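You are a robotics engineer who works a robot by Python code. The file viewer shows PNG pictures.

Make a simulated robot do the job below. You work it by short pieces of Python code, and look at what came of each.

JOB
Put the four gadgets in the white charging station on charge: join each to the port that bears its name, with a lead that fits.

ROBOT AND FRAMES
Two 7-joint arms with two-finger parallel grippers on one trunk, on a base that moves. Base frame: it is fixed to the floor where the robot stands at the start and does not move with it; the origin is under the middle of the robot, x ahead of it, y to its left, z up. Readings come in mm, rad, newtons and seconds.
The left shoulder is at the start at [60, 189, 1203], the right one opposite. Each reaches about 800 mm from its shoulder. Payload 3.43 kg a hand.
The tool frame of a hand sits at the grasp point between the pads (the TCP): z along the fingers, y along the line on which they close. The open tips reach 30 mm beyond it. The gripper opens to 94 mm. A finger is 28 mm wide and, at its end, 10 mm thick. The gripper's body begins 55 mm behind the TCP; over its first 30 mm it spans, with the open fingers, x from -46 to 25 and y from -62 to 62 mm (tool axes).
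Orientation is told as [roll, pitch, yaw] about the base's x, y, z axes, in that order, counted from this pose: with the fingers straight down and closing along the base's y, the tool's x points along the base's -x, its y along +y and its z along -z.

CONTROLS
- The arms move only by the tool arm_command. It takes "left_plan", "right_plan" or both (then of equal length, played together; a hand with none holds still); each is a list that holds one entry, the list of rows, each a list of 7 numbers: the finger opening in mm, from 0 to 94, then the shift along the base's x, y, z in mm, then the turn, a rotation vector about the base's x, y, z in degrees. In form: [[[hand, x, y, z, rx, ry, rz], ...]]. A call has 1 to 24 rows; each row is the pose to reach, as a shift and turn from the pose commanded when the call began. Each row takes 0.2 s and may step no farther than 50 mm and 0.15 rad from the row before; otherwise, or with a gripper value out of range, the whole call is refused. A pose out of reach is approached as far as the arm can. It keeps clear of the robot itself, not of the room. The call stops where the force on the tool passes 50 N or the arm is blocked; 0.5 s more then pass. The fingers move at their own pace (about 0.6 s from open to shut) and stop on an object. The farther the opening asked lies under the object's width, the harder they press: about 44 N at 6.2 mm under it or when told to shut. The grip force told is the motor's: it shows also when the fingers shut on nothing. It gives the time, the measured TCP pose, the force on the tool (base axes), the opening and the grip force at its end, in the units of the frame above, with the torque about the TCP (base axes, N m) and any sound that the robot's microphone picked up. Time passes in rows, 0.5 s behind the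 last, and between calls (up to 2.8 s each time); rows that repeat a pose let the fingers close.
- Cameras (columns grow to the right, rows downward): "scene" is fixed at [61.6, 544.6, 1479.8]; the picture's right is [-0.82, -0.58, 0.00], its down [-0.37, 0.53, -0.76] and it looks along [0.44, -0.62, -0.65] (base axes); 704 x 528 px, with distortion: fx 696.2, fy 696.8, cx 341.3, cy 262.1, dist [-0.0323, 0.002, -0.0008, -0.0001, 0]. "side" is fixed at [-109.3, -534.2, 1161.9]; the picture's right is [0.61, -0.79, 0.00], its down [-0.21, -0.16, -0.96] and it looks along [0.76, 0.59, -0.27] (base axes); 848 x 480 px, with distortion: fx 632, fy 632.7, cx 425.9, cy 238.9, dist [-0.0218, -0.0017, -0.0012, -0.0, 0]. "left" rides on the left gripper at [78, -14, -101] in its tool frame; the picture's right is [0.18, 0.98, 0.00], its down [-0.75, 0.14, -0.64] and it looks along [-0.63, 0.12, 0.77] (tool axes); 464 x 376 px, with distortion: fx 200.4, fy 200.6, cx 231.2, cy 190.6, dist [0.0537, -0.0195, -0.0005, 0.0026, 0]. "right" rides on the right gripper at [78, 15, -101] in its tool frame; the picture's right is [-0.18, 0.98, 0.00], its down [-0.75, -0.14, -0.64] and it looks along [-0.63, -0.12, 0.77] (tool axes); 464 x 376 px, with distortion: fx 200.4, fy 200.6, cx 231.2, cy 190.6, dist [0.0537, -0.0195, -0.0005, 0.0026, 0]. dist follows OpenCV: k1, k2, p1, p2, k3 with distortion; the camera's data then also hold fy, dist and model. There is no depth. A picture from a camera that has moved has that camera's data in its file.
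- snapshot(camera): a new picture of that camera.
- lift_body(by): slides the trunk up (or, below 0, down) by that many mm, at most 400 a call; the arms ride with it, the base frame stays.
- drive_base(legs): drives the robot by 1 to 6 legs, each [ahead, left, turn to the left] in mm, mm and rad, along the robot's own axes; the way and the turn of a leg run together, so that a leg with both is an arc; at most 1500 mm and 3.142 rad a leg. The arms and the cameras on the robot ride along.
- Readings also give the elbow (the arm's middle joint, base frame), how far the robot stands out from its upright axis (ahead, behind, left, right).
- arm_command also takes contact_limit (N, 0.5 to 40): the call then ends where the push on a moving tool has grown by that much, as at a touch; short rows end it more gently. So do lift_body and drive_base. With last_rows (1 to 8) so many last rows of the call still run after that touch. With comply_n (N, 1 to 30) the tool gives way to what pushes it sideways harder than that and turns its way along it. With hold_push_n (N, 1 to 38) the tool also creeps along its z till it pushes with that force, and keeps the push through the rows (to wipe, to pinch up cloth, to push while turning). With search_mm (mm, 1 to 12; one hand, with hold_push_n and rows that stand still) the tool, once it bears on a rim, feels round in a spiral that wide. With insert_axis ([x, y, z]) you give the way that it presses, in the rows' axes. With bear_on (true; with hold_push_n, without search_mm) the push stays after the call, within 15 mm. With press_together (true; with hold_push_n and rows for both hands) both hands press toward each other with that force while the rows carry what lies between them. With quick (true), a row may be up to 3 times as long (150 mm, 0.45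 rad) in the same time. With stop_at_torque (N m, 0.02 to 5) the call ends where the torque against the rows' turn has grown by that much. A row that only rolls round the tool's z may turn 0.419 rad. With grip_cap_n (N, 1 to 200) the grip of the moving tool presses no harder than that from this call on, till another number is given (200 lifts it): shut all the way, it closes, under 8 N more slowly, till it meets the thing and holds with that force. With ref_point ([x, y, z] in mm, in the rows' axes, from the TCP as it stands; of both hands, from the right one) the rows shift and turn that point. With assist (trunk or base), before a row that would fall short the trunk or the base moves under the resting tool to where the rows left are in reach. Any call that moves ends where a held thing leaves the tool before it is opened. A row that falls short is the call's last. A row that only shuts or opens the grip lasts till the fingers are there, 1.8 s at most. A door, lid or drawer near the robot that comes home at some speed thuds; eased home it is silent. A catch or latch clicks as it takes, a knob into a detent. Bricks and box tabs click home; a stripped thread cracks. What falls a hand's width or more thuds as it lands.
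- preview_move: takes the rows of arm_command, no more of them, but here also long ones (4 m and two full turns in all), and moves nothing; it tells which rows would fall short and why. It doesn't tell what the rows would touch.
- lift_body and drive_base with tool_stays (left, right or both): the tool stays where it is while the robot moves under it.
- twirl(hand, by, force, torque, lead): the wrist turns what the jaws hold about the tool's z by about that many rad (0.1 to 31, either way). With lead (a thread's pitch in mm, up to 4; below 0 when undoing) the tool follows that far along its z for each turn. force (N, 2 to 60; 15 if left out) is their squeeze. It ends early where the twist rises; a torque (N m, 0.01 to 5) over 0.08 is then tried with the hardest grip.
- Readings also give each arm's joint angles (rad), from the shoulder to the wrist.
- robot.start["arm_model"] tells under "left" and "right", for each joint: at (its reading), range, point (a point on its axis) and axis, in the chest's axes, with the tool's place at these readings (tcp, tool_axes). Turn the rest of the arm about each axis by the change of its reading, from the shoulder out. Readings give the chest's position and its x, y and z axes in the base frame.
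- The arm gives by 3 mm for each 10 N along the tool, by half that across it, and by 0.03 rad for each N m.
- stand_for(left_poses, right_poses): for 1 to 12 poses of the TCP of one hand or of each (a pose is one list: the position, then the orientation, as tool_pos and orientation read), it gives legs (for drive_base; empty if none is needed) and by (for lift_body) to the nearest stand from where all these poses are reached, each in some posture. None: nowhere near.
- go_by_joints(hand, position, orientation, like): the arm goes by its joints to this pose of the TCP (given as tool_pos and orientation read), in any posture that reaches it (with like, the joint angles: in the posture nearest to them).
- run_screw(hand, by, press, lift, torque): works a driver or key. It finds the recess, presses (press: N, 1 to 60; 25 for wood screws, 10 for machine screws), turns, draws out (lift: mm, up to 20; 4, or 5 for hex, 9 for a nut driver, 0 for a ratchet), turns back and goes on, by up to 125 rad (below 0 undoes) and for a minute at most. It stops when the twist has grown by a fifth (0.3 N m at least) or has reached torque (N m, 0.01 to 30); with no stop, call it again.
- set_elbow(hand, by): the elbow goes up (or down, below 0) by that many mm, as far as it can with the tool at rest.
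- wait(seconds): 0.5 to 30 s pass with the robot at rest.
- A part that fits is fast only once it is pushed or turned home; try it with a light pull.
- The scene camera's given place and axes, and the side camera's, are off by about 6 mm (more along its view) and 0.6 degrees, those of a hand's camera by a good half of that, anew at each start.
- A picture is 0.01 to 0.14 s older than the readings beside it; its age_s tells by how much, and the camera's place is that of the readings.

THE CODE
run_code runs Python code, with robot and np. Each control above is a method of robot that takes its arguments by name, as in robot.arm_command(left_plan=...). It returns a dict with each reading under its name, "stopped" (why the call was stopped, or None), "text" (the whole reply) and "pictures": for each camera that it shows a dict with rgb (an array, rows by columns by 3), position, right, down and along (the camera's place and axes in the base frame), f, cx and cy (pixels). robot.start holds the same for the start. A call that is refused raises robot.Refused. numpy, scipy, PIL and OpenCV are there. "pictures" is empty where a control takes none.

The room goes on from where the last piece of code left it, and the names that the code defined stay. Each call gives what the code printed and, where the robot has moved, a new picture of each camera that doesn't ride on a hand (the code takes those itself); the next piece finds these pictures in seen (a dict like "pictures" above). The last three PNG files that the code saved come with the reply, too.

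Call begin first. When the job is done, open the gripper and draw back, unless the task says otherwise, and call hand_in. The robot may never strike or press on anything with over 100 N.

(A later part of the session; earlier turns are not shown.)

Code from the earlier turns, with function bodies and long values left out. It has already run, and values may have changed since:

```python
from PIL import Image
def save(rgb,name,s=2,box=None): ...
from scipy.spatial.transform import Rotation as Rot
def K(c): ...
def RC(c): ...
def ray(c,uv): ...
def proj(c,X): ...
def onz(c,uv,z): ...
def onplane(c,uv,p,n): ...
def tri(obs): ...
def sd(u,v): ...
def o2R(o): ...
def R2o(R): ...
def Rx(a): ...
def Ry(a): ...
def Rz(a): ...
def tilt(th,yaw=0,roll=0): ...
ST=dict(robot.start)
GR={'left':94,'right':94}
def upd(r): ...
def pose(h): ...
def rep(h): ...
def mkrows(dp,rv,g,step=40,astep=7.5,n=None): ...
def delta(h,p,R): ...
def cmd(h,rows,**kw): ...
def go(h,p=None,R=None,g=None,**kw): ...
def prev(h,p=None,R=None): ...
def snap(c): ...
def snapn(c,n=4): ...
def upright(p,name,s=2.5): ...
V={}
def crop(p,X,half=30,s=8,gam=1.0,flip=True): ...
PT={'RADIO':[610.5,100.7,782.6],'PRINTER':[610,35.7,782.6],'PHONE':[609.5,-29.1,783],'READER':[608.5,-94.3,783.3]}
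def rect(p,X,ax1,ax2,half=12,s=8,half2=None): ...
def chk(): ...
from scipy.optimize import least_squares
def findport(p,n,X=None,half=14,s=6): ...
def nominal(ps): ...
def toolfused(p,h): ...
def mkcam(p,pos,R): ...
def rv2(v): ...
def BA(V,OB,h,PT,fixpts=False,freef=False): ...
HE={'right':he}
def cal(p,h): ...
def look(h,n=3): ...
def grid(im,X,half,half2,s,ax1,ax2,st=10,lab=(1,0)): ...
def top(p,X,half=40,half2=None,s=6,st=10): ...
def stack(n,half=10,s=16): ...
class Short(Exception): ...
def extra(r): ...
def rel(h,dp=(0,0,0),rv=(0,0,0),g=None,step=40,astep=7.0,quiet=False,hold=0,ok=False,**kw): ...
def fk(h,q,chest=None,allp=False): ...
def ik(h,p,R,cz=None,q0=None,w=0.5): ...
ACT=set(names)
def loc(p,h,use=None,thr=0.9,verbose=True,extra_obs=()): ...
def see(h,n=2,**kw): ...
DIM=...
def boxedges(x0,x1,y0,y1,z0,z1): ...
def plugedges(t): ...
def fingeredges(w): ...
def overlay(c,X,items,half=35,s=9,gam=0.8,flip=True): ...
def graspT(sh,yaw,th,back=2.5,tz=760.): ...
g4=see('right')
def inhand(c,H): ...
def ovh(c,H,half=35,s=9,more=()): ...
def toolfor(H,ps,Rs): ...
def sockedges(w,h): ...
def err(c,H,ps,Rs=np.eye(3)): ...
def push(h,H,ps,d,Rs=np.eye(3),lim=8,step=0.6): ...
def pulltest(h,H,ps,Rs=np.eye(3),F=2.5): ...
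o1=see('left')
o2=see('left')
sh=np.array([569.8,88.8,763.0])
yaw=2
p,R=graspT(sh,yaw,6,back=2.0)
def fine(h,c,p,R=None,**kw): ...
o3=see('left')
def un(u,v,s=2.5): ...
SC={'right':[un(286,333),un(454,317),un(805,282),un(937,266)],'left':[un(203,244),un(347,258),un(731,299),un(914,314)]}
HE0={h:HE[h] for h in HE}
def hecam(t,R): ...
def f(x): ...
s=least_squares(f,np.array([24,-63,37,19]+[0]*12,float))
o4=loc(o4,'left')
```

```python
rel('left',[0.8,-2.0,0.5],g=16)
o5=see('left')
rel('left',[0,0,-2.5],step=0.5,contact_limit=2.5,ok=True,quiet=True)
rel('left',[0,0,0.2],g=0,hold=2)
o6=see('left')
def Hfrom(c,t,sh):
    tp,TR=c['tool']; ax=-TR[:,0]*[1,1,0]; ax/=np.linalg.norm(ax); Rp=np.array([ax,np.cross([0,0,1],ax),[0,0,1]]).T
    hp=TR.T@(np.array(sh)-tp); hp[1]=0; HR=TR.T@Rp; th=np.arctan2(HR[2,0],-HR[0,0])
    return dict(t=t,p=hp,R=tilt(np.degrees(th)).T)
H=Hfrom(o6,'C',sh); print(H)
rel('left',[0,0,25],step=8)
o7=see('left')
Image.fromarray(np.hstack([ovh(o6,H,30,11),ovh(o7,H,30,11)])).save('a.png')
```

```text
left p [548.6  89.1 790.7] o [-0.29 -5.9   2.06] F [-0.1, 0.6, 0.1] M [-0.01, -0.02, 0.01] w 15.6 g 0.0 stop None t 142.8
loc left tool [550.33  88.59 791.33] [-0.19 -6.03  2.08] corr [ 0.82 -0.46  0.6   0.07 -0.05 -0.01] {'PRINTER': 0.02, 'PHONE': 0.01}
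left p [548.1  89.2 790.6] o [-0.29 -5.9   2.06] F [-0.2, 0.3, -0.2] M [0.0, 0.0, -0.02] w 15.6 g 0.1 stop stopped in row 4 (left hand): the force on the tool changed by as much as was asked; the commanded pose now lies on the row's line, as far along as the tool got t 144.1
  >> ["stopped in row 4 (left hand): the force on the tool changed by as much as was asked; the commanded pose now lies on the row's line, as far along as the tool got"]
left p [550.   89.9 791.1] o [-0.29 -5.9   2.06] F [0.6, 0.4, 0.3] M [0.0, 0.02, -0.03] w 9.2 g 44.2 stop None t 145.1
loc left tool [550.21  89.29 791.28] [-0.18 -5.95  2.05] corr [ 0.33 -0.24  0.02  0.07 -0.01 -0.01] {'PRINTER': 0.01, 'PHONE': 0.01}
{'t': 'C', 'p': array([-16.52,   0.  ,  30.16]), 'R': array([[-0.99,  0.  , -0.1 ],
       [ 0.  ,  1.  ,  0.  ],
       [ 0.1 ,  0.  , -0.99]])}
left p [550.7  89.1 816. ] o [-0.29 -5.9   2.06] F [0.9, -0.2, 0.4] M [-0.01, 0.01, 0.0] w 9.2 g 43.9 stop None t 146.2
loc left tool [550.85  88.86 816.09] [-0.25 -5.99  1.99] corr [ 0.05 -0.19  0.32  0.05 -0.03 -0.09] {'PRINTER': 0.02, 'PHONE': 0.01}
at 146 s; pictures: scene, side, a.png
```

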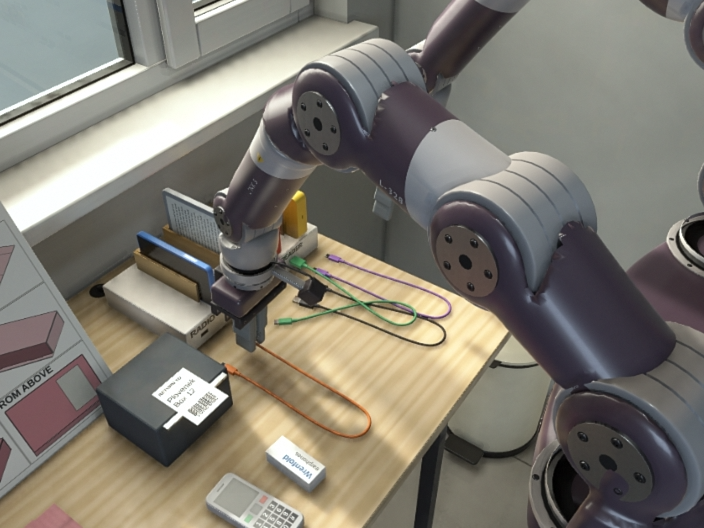

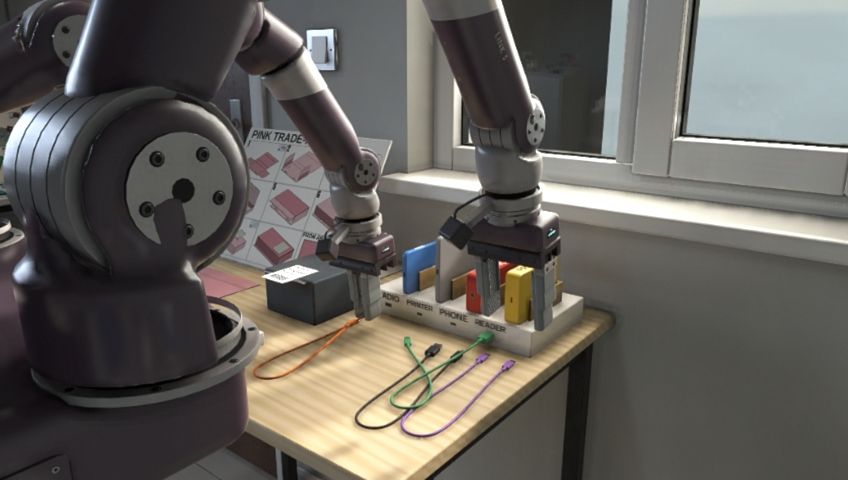

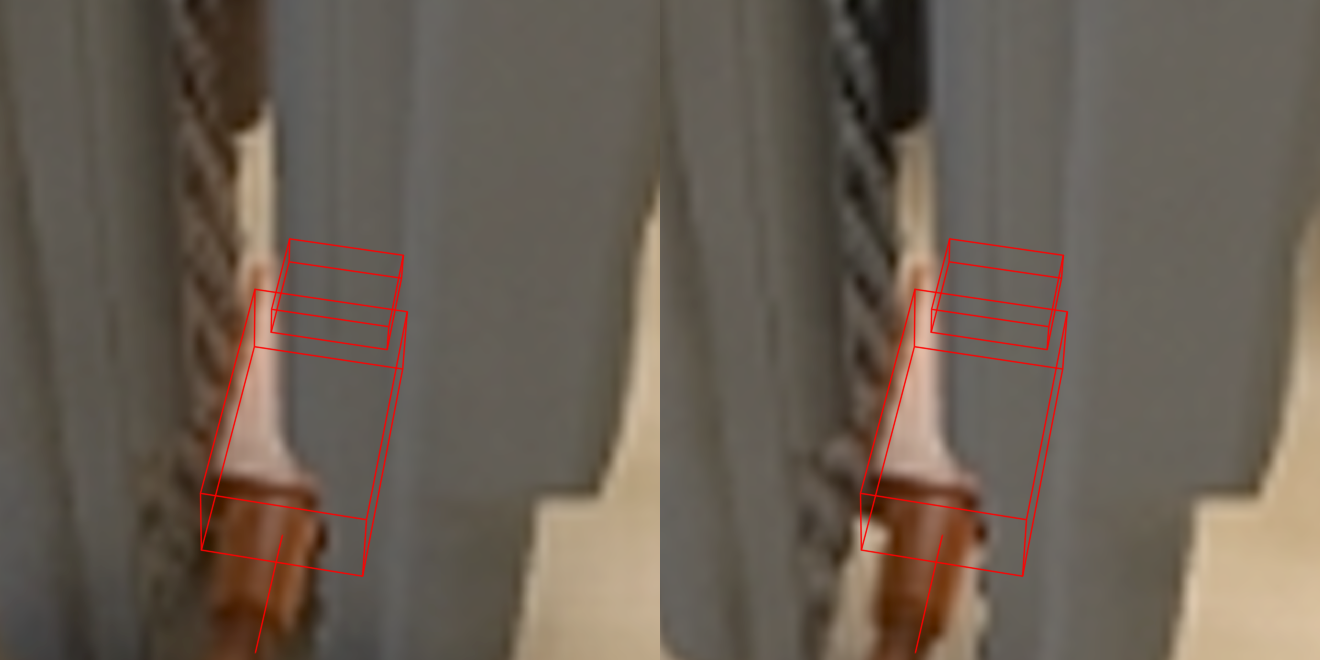

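```python
p,R=toolfor(H,PT['PRINTER']-[7+15,0,0],np.eye(3)); print(p)
go('left',[p[0]-5,p[1],820],R,step=12)
go('left',p,R,step=8)
o8=see('left'); err(o8,H,PT['PRINTER'])
print(ik('right',np.array([545,-70,835]),tilt(35,70)))
go('right',[510,-130,880],tilt(25,45),g=94)
r=prev('right',[535,-65,838],tilt(35,65))
```

```text
[582.86  42.81 808.05]
left p [576.8  43.  821. ] o [-0.06 -5.96  0.11] F [-0.3, 0.0, 0.3] M [-0.04, -0.04, -0.02] w 9.2 g 44.3 stop None t 147.7
left p [583.9  42.4 808.3] o [ 0.11 -5.96 -0.17] F [0.7, -0.6, -0.5] M [-0.02, 0.02, 0.01] w 9.2 g 44.3 stop None t 148.5
loc left tool [584.29  42.13 808.07] [ 0.22 -5.95 -0.21] corr [-0.49  0.17 -0.09  0.12 -0.01 -0.01] {'RADIO': 0.01, 'PHONE': 0.01, 'radio': 0.01}
tip-socket [-13.56  -0.66   0.02] rot [ 0.22 -0.   -0.19]
(array([-0.02,  0.7 ,  0.75,  1.1 ,  1.08,  0.65, -2.11]), np.float64(0.0006438429618688578))
right p [ 509.7 -129.2  878.4] o [  0.34 -25.1   44.75] F [-0.7, -0.2, -0.3] M [0.0, 0.0, -0.02] w 94.1 g 0.0 stop None t 150.9
every row is in reach
at 151 s; pictures: scene, side
```

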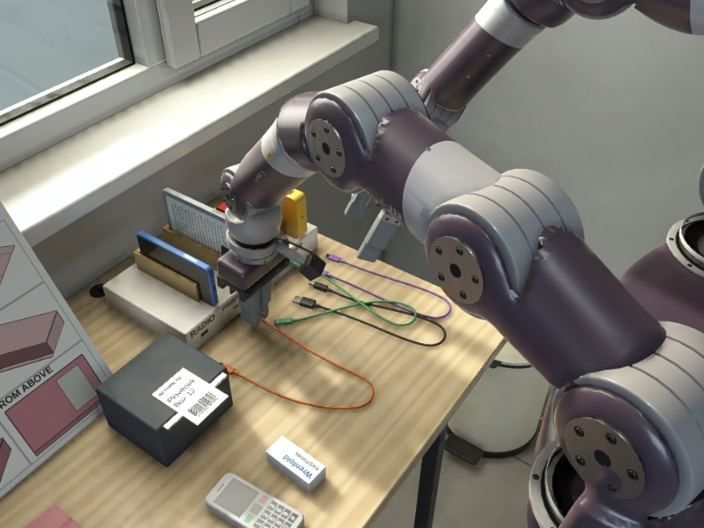

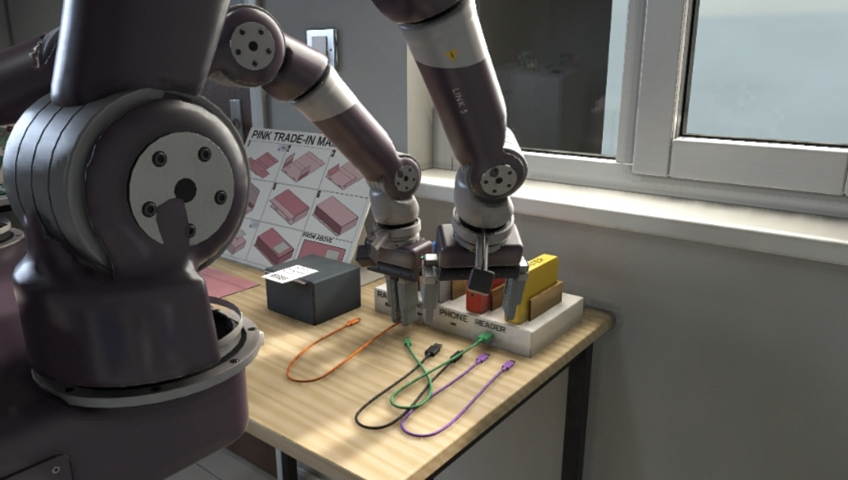

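```python
go('right',[535,-65,838],tilt(35,70),step=20)
q1=see('right',4)
o8=see('left')
pp,PR=inhand(o8,H)
upright(q1,'b.png',2.5)
Image.fromarray(overlay(q1,pp,[(plugedges('C'),pp,PR,(255,0,0)),(fingeredges(9.2),*o8['tool'],(0,0,255)),(sockedges(9.8,3.8),PT['PRINTER'],np.eye(3),(0,255,0))],30,16)).save('a.png')
```

```text
right p [535.7 -65.7 842.1] o [ -0.23 -34.95  70.24] F [0.5, -0.9, -0.3] M [0.0, -0.01, -0.02] w 94.1 g 0.0 stop None t 152.2
loc right tool [535.12 -65.53 840.55] [ -0.09 -34.79  70.43] corr [-0.7   0.36 -0.93 -0.09  0.07  0.17] {'printer': 0.02, 'PRINTER': 0.07, 'PHONE': 0.1, 'reader': 0.04}
loc left tool [584.79  42.42 808.1 ] [ 0.29 -6.   -0.13] corr [-0.31  0.07 -0.21  0.19 -0.05  0.08] {'RADIO': 0.02, 'PHONE': 0.04, 'radio': 0.02}
at 152 s; pictures: scene, side, b.png, a.png
```

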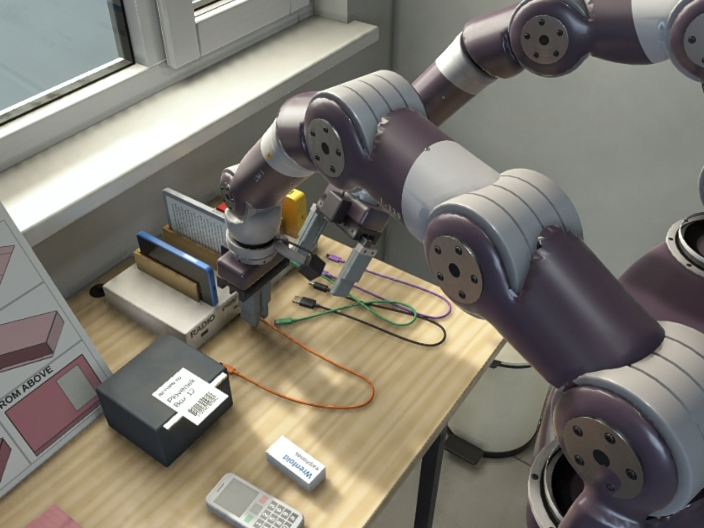

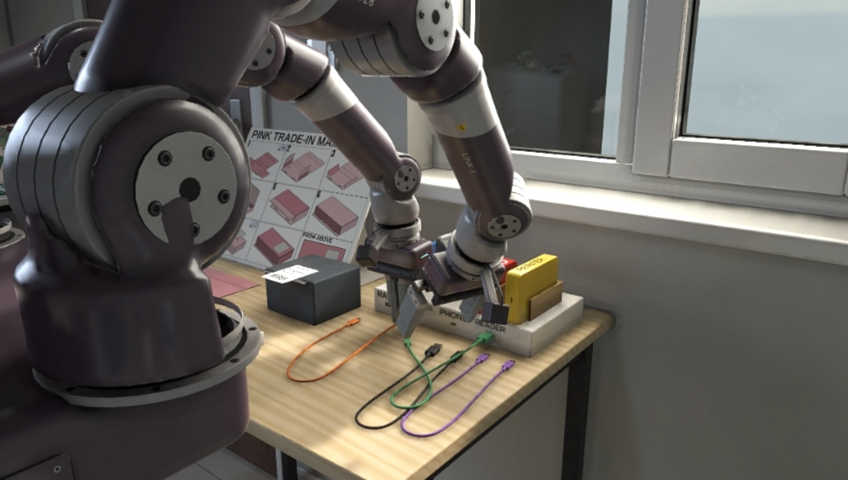

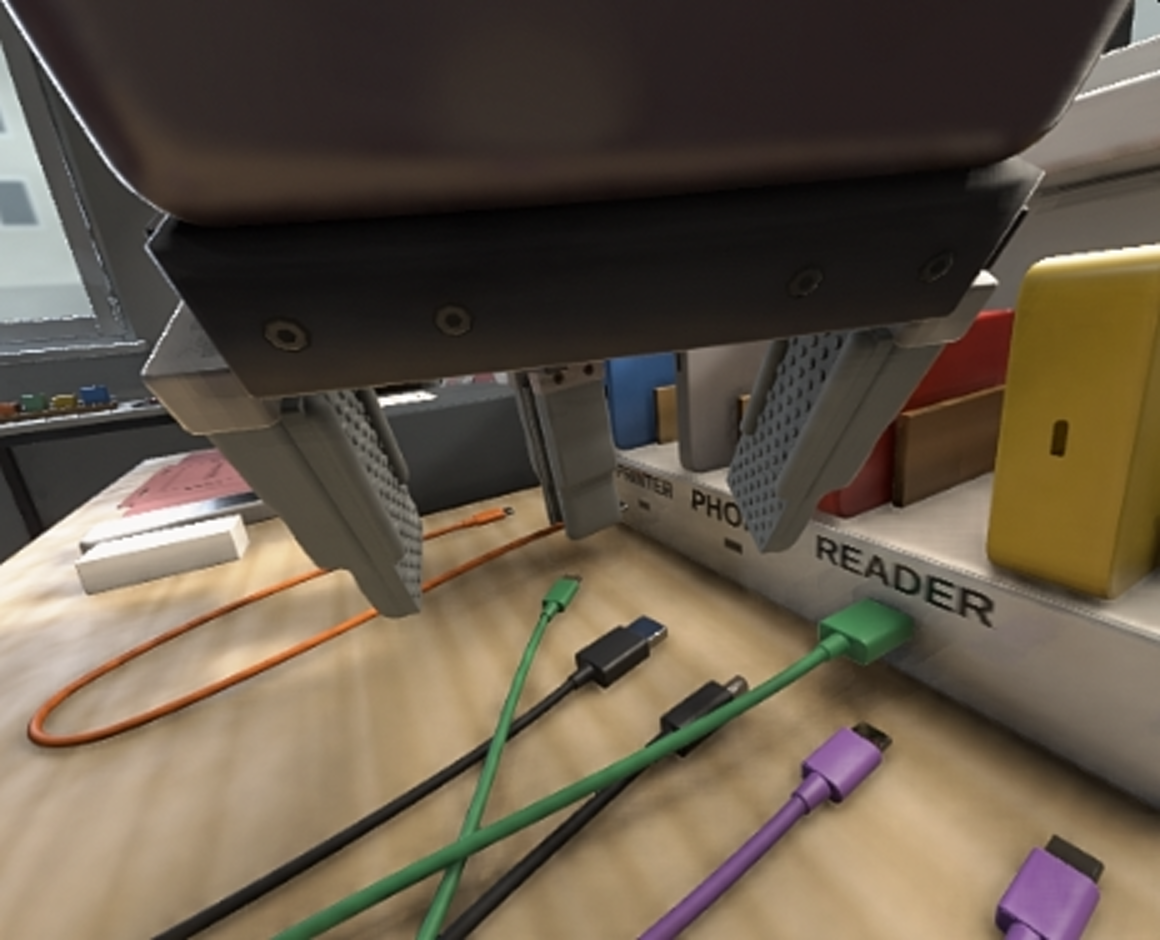

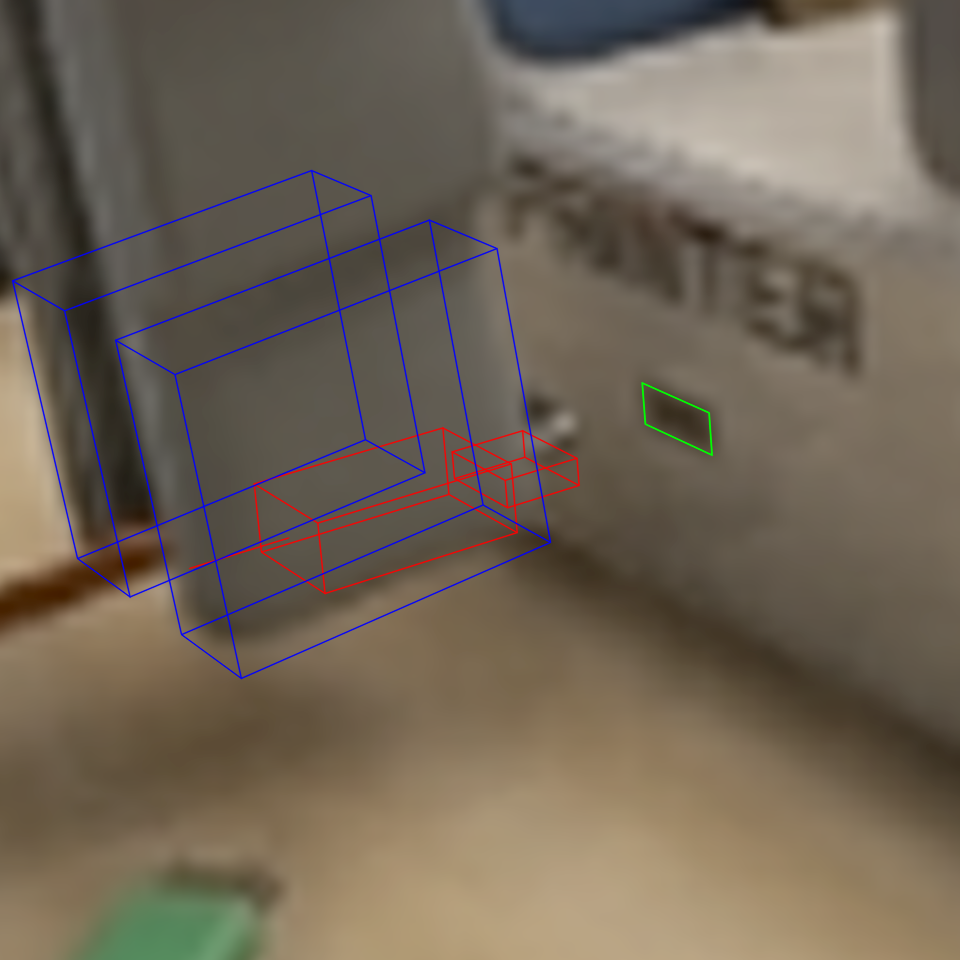

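```python
def adj(H,c,dw=(0,0,0),rvw=(0,0,0)):
    tp,TR=c['tool']; H=dict(H); H['p']=H['p']+TR.T@np.array(dw,float); H['R']=TR.T@rv2(np.array(rvw,float))@TR@H['R']; return H
def circ(x,r,n=12): 
    a=np.linspace(0,2*np.pi,n+1); P_=[np.array([x,r*np.cos(t),r*np.sin(t)]) for t in a]; return list(zip(P_[:-1],P_[1:]))
_pe=plugedges
def plugedges(t): 
    d=DIM[t]; return _pe(t)+circ(-d['bl'],2.5)+circ(-d['bl']-8,2.2)+[(np.array([-d['bl']-8,0,0.]),np.array([-d['bl']-20,0,0.]))]
H1=adj(H,o8,[0,0.8,2.6],[0,-1,0])
def ov2(c,H,q,half=22,s=14,sock=None):
    pp,PR=inhand(c,H); it=[(plugedges(H['t']),pp,PR,(255,0,0))]+([sock] if sock else [])
    ce=pp-PR[:,0]*8
    return np.hstack([overlay(c,ce,it,half*1.25,s/1.25),overlay(q,ce,it,half,s)])
Image.fromarray(ov2(o8,H1,q1,24,15)).save('a.png')
```

```text
at 152 s; pictures: a.png
```

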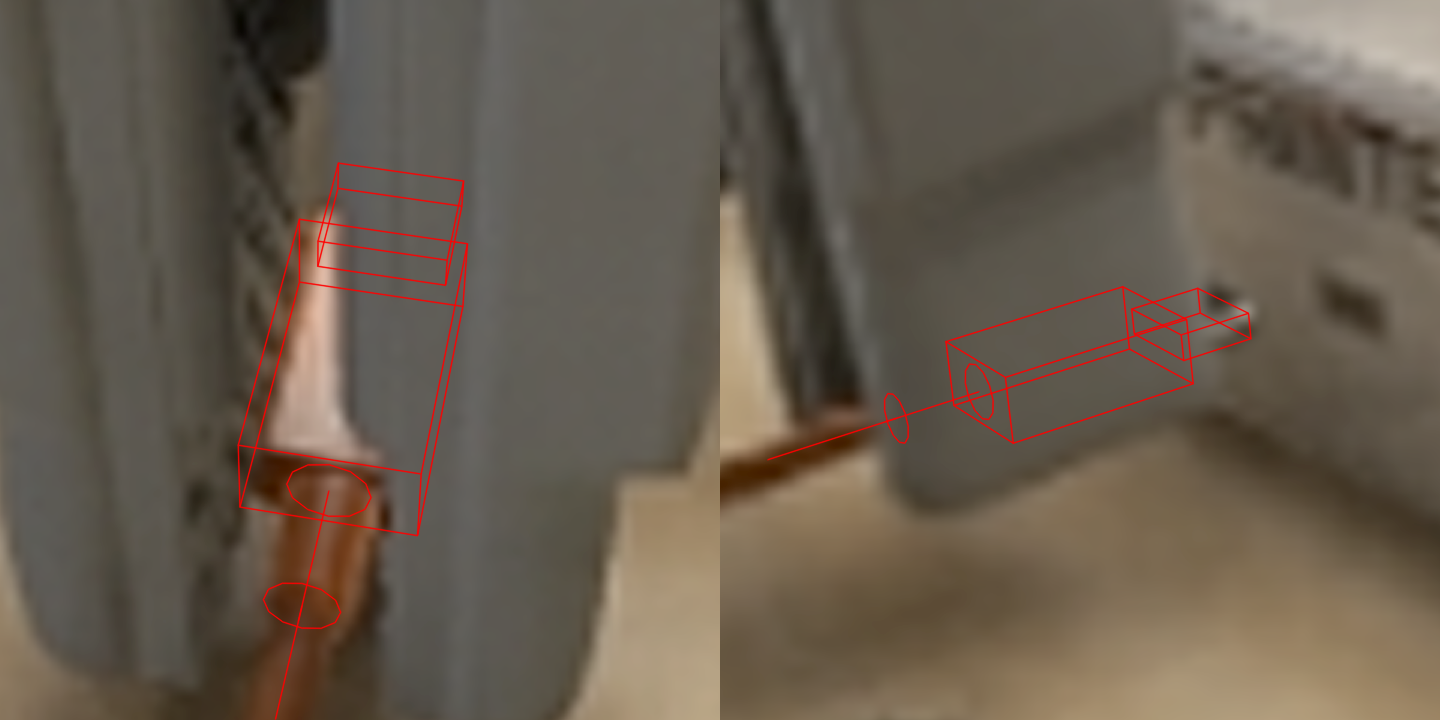

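```python
H=adj(H,o8,[0,0.5,2.8],[0,-1.5,0])
def align(h,H,ps,gap,Rs=np.eye(3),n=3,tol=0.35,rot=False):
    for i in range(n+1):
        c=see(h,verbose=False); e,rv=err(c,H,ps,Rs); d=-(e+Rs[:,0]*0+np.array([gap,0,0]))
        if (np.hypot(d[1],d[2])<tol and abs(d[0])<1.5) or i==n: return c
        rel(h,d*(1 if i==0 else 0.75),step=3,quiet=True)
rel('left',[0,0,0],[-0.25,0,0.15],quiet=True)
c=align('left',H,PT['PRINTER'],3)
q1=see('right',4)
Image.fromarray(ov2(c,H,q1,24,15,(sockedges(9.8,3.8),PT['PRINTER'],np.eye(3),(0,255,0)))).save('a.png')
```

```text
tip-socket [-13.39  -0.61   3.33] rot [ 0.26 -1.6  -0.13]
tip-socket [-2.87  0.39 -0.1 ] rot [ 0.18 -1.59 -0.24]
tip-socket [-3.02  0.3  -0.14] rot [ 0.17 -1.68 -0.27]
loc right tool [535.   -65.46 840.4 ] [ -0.34 -34.75  70.4 ] corr [-0.93  0.94 -0.84 -0.14  0.11  0.09] {'printer': 0.01, 'PHONE': 0.02}
at 155 s; pictures: scene, side, a.png
```

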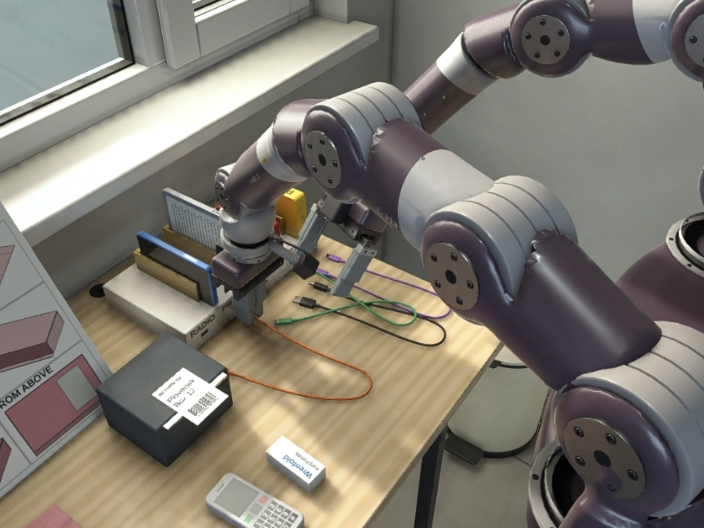

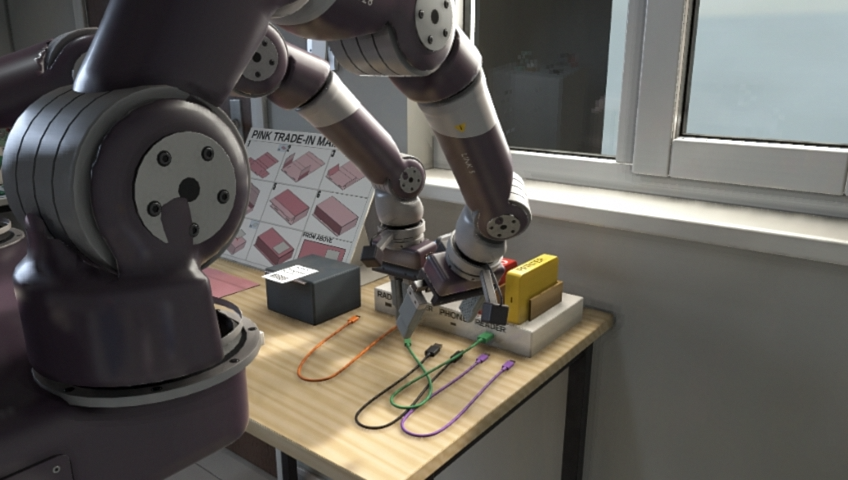

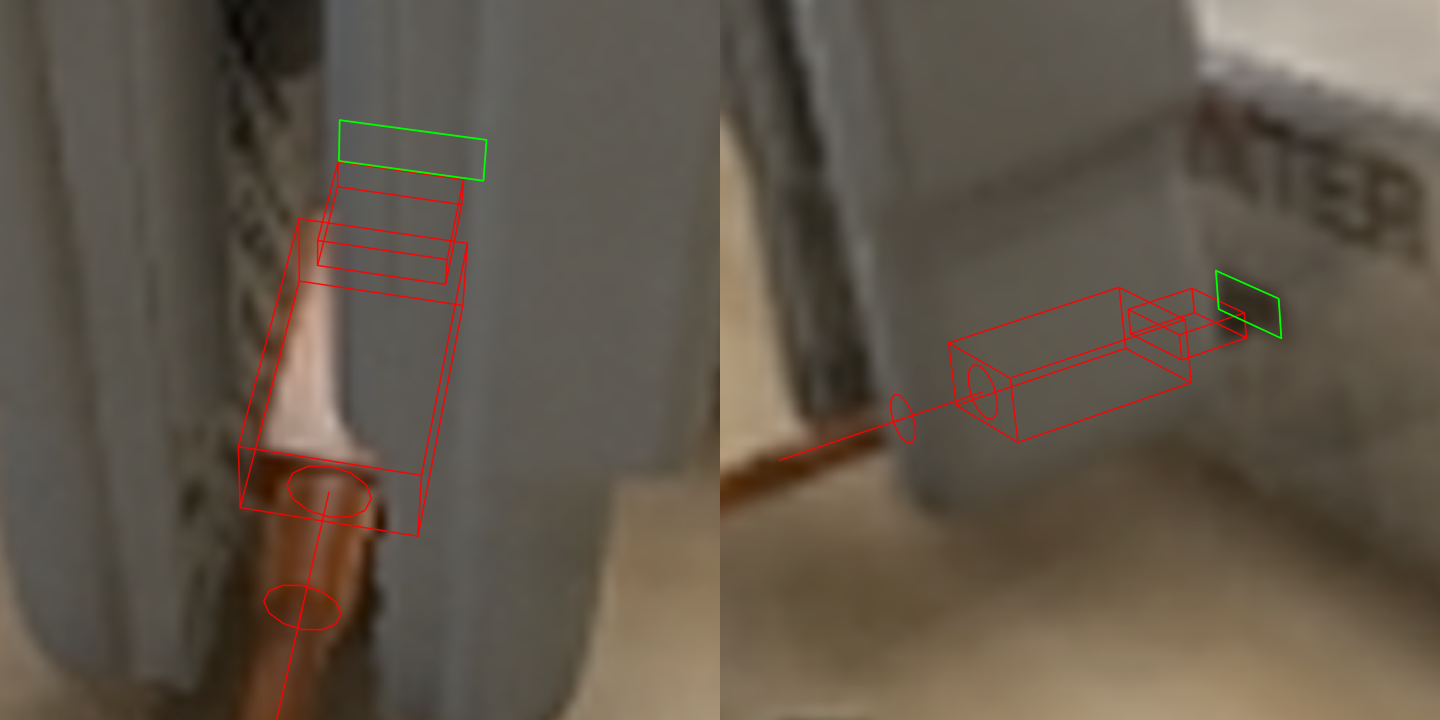

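```python
def insert(h,H,ps,Rs=np.eye(3),n=10,dx=1.2,Fmax=16,klat=0.08,verbose=True):
    lat=np.zeros(3)
    for i in range(n):
        r=rel(h,np.array([dx,0,0])+lat,step=0.5,hold=3,quiet=True); f=np.array(ST[h+'_wrist_force'])
        print('F',f,'M',ST[h+'_moment'],end=' ')
        c=see(h,verbose=False); e,_=err(c,H,ps,Rs)
        lat=np.array([0,f[1],f[2]])*klat*(np.abs(f)>1.5)
        if any('snap' in l or 'click' in l for l in extra(r)): return c,True
        if f[0]<-Fmax or np.hypot(f[1],f[2])>10: return c,False
        if f[0]<-5 and e[0]<1.0: return c,False
    return c,False
rel('left',[1.0,-0.5,0],quiet=True)
c,ok=insert('left',H,PT['PRINTER'],n=12)
q1=see('right',4)
Image.fromarray(ov2(c,H,q1,24,15,(sockedges(9.8,3.8),PT['PRINTER'],np.eye(3),(0,255,0)))).save('a.png')
```

```text
F [-1.1 -0.7  2.1] M [-0.03, -0.08, -0.05] tip-socket [-0.97 -0.14 -0.08] rot [ 0.22 -1.8  -0.19]
F [-2.2  1.2  0.5] M [0.03, 0.03, -0.02] tip-socket [-0.39 -0.24 -0.01] rot [ 0.25 -1.56 -0.18]
F [-2.9  1.6  3. ] M [0.01, 0.04, 0.0] tip-socket [ 0.04 -0.36 -0.08] rot [ 0.23 -1.7  -0.19]
F [-6.2  1.3  2.6] M [0.02, 0.14, 0.06] tip-socket [ 0.52 -0.49 -0.02] rot [ 0.27 -1.31 -0.21]
loc right tool [534.42 -65.43 840.58] [ -0.48 -34.79  70.49] corr [-0.57  0.68  0.44 -0.14  0.    0.11] {'printer': 0.01, 'PHONE': 0.01}
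at 160 s; pictures: scene, side, a.png
```

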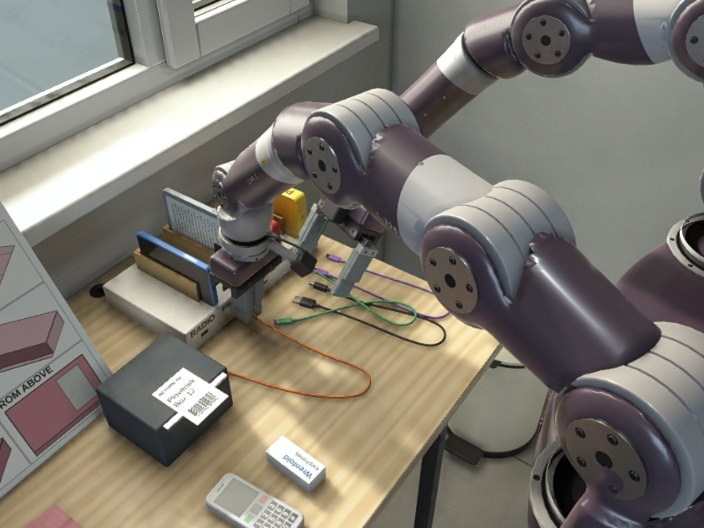

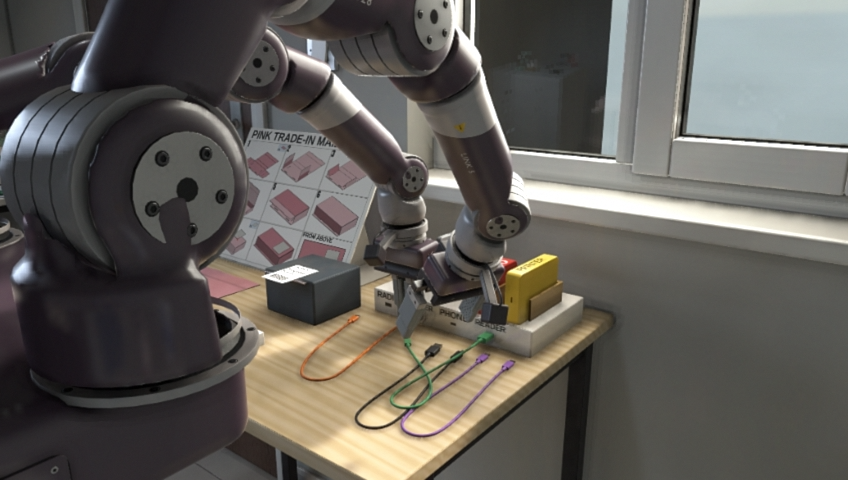

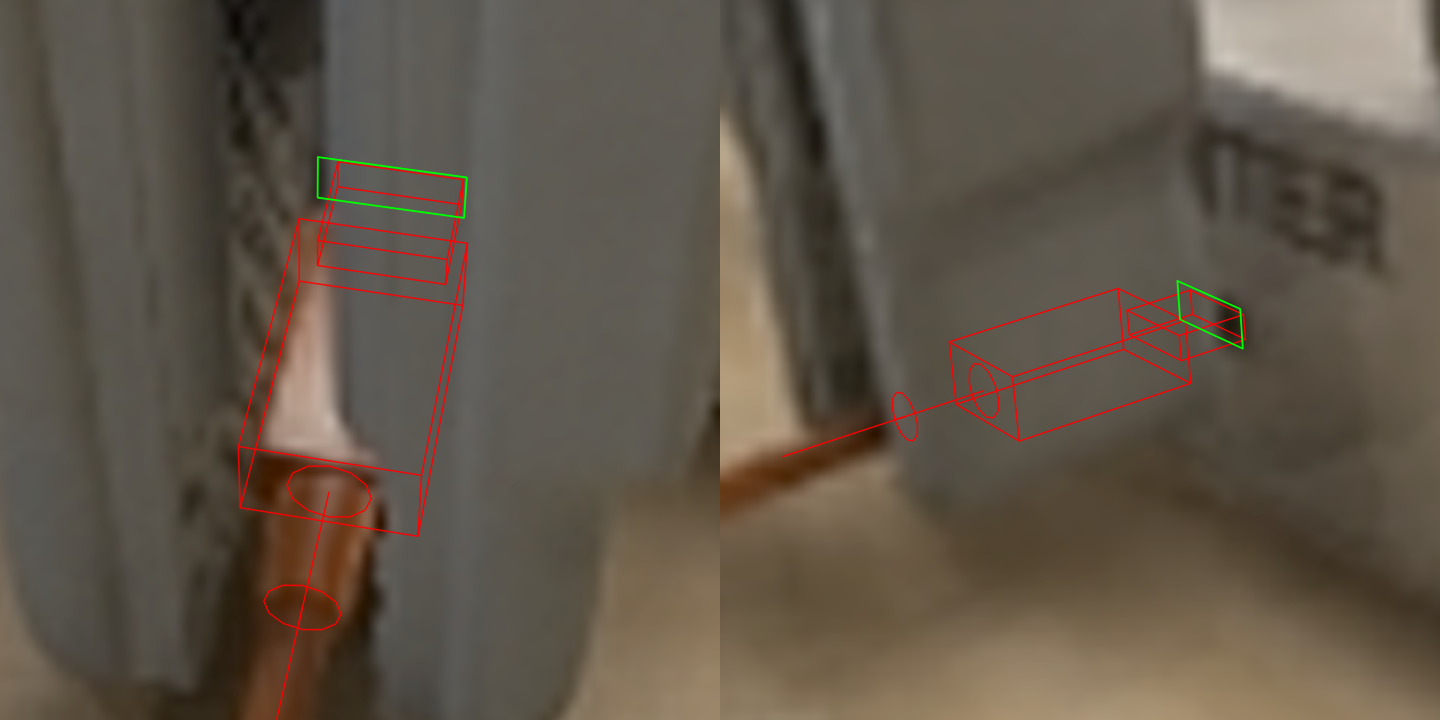

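```python
rel('left',[-1.5,0.2,0.2],hold=3)
def search(h,F=14,mm=2,n=10):
    r=cmd(h,[[GR[h],0,0,0,0,0,0]]*n,hold_push_n=F,search_mm=mm,insert_axis=[1,0,0]); rep(h); print(extra(r)); return r
r=search('left',14,2)
c=see('left'); err(c,H,PT['PRINTER'])
q1=see('right',4)
Image.fromarray(ov2(c,H,q1,24,15,(sockedges(9.8,3.8),PT['PRINTER'],np.eye(3),(0,255,0)))).save('a.png')
```

```text
left p [598.   42.3 805.6] o [ 0.06 -5.96 -0.23] F [0.1, 0.6, -0.3] M [0.03, -0.02, 0.01] w 9.2 g 43.9 stop None t 161.1
left p [600.   42.8 804.8] o [-0.69 -5.16  0.  ] F [-6.3, -2.2, 0.1] M [-0.05, 0.17, -0.07] w 9.2 g 44.2 stop None t 178.1
['the left tool went since the first touch: [2.3, 0.4, 0.1]']
loc left tool [601.01  42.03 805.31] [-0.53 -5.42 -0.05] corr [ 0.58 -0.28 -0.15  0.07 -0.21 -0.07] {'RADIO': 0.01, 'PHONE': 0.04, 'radio': 0.02}
tip-socket [ 2.92 -0.54 -0.01] rot [-0.52 -0.97 -0.09]
loc right tool [534.8  -66.14 840.38] [ -0.44 -34.79  70.39] corr [-0.15  0.99  0.13 -0.27 -0.02  0.07] {'printer': 0.01, 'PHONE': 0.02}
at 178 s; pictures: scene, side, a.png
```

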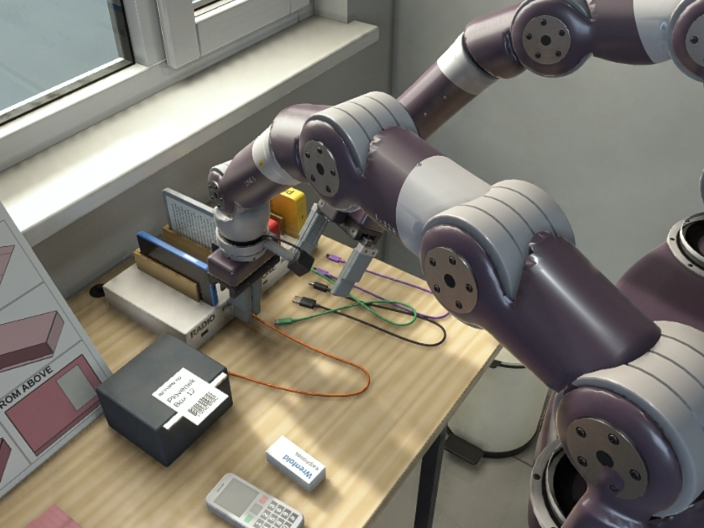

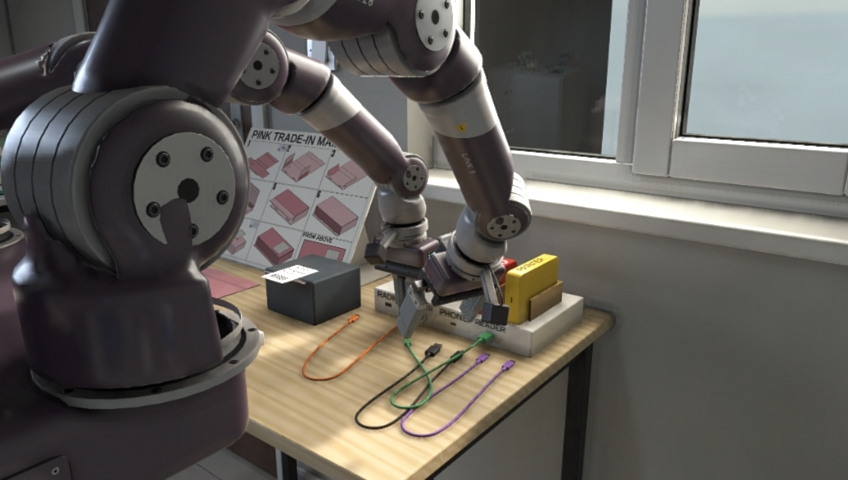

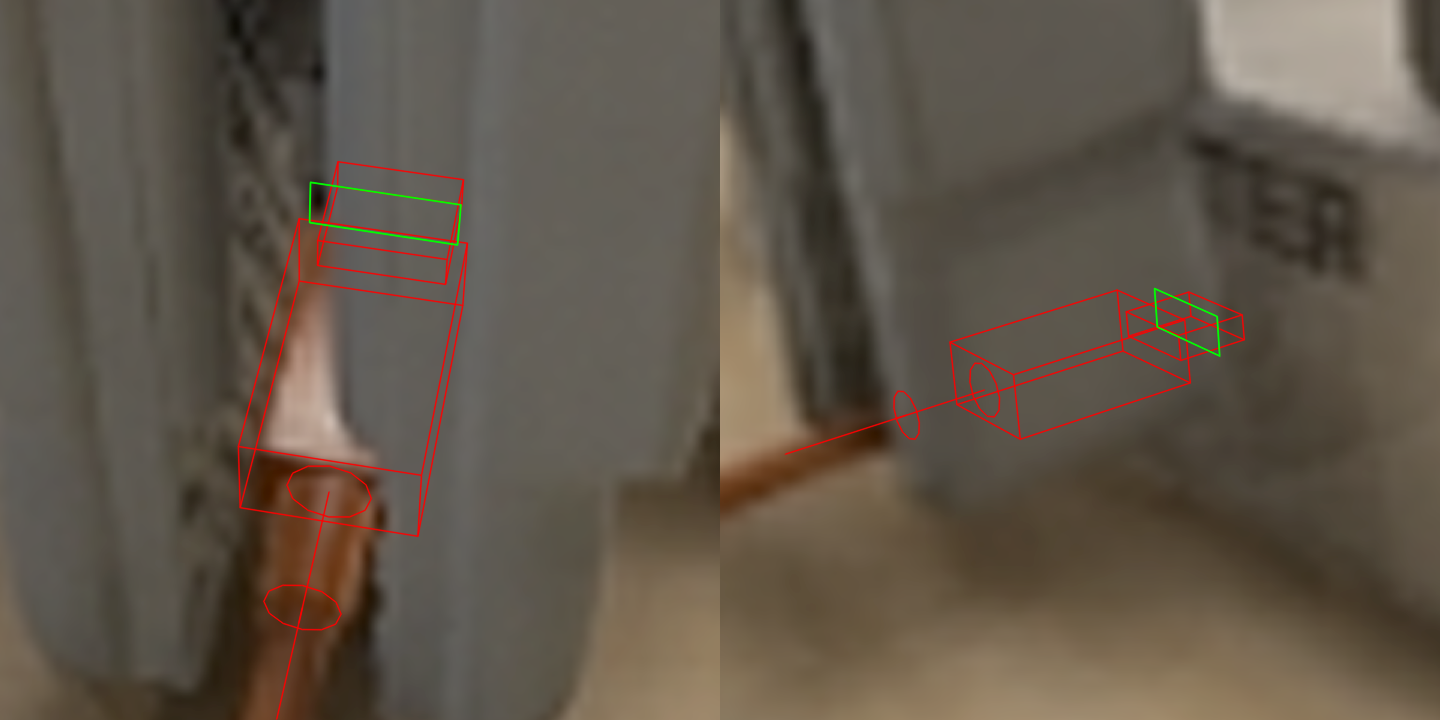

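```python
rel('left',[0,0,0],[0.5,-0.7,0],hold=3,ref_point=[22,0,-26])
c,ok=insert('left',H,PT['PRINTER'],n=8,Fmax=20)
q1=see('right',4)
Image.fromarray(ov2(c,H,q1,24,15,(sockedges(9.8,3.8),PT['PRINTER'],np.eye(3),(0,255,0)))).save('a.png')
```

```text
left p [599.7  42.6 804.6] o [ 0.11 -5.84 -0.17] F [-7.2, -3.0, -1.6] M [-0.13, 0.19, -0.09] w 9.2 g 44.3 stop None t 178.9
F [-10.2  -4.1   1.6] M [-0.12, 0.26, -0.11] tip-socket [ 2.96 -0.48  0.01] rot [ 0.24 -1.35 -0.23]
F [-14.3  -2.3   1.3] M [-0.06, 0.36, -0.05] tip-socket [ 3.05 -0.47 -0.01] rot [ 0.33 -1.06 -0.18]
F [-13.1  -3.    1.1] M [-0.07, 0.32, -0.05] tip-socket [ 3.08 -0.46 -0.02] rot [ 0.34 -1.07 -0.17]
  >> ['heard: snap']
F [-12.3  -0.6   2.6] M [-0.04, 0.26, 0.01] tip-socket [ 5.24 -0.02  0.05] rot [ 0.38 -1.32 -0.19]
loc right tool [534.36 -65.56 840.77] [ -0.38 -34.85  70.38] corr [-0.59  0.47 -0.   -0.15  0.04  0.08] {'printer': 0.01, 'PHONE': 0.01}
at 184 s; pictures: scene, side, a.png
```

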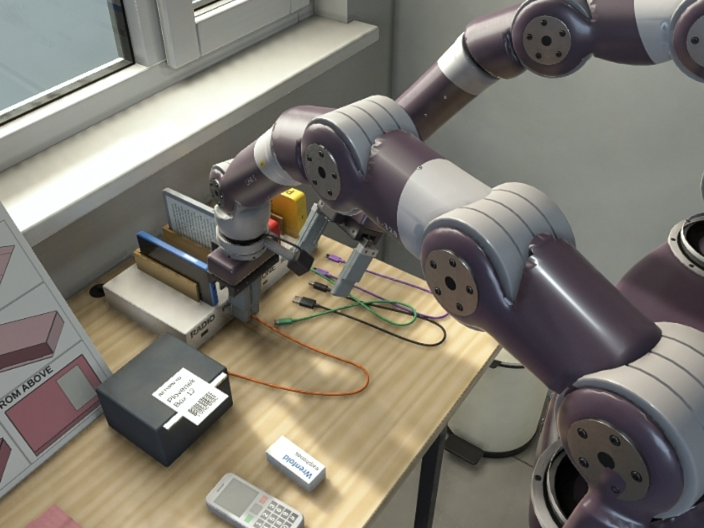

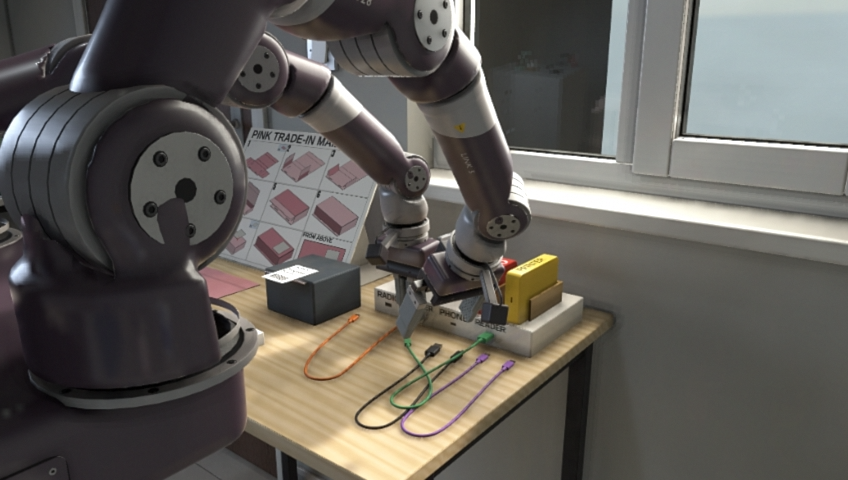

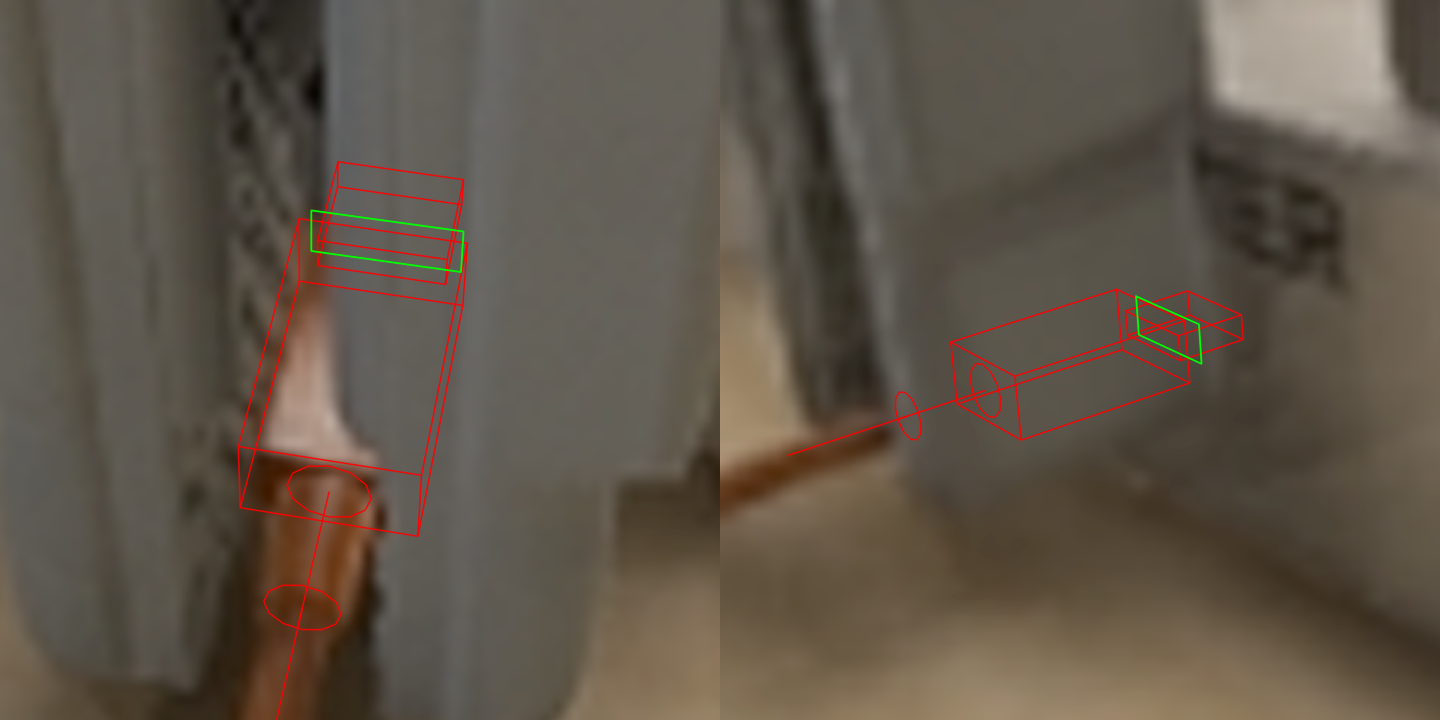

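```python
def pulltest(h,H,ps,Rs=np.eye(3),F=2.5):
    for i in range(12):
        f=ST[h+'_wrist_force']
        rel(h,[-1.5 if f[0]<-6 else -0.7,0,0],hold=3,quiet=True); f=ST[h+'_wrist_force']; print('   F',f,end='')
        if f[0]>F: break
    print()
    c=see(h,verbose=False); err(c,H,ps,Rs)
    rel(h,[min(1.0,max(0,f[0])/3.5),0,0],hold=3)
pulltest('left',H,PT['PRINTER'])
rel('left',g=22,hold=2)
o9=see('left')
rel('left',[-8,0,25],step=6)
rel('left',[-45,20,25],g=50,step=15)
ACT.discard('PRINTER')
q1=see('right',4); o10=see('left')
it=[(plugedges('C'),PT['PRINTER'],np.eye(3),(255,0,0))]
Image.fromarray(np.hstack([overlay(c,PT['PRINTER']-[10,0,0],it,22,11) for c in (o9,o10,q1)])).save('a.png')
upright(o10,'b.png')
```

```text
F [-8.4, -2.6, -0.1]   F [-2.3, -1.5, -1.3]   F [-2.2, -0.9, -0.8]   F [-2.7, -1.6, -1.6]   F [-1.3, -2.7, -1.1]   F [-0.9, -2.4, -2.2]   F [1.2, -2.9, -3.8]   F [1.5, -0.5, -4.9]   F [6.9, -1.3, -5.0]
tip-socket [ 5.34 -0.02  0.14] rot [ 0.42 -2.57 -0.19]
left p [602.4  41.9 804.4] o [ 0.34 -6.59 -0.06] F [3.9, -1.1, -4.7] M [-0.02, 0.02, -0.02] w 9.2 g 44.5 stop None t 193.3
left p [601.8  42.5 805.8] o [ 0.4  -6.53 -0.11] F [0.2, 0.3, -1.6] M [0.0, 0.02, 0.02] w 21.9 g 0.1 stop None t 194.7
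loc left tool [602.48  42.05 804.72] [ 0.48 -6.69 -0.26] corr [ 0.4  -0.39 -0.81  0.07 -0.17 -0.14] {'RADIO': 0.02, 'PHONE': 0.04, 'radio': 0.02}
left p [593.1  43.9 829.6] o [ 0.4  -6.53 -0.11] F [0.6, -0.2, 0.2] M [0.0, -0.01, 0.02] w 21.9 g 0.0 stop None t 196.2
left p [548.9  62.5 857.1] o [ 0.4  -6.65 -0.11] F [0.5, 0.0, 0.3] M [-0.02, -0.03, 0.04] w 49.9 g 0.0 stop None t 197.4
loc right tool [534.12 -65.49 840.68] [ -0.45 -34.84  70.37] corr [-1.63  0.69 -0.16 -0.07 -0.05  0.04] {'printer': 0.01, 'PHONE': 0.05, 'reader': 0.05}
loc left tool [548.67  63.18 856.29] [ 0.48 -6.78 -0.29] corr [-0.33  0.49 -0.27  0.04 -0.17 -0.15] {'phone': 0.06, 'PHONE': 0.14, 'radio': 0.09}
at 197 s; pictures: scene, side, a.png, b.png
```

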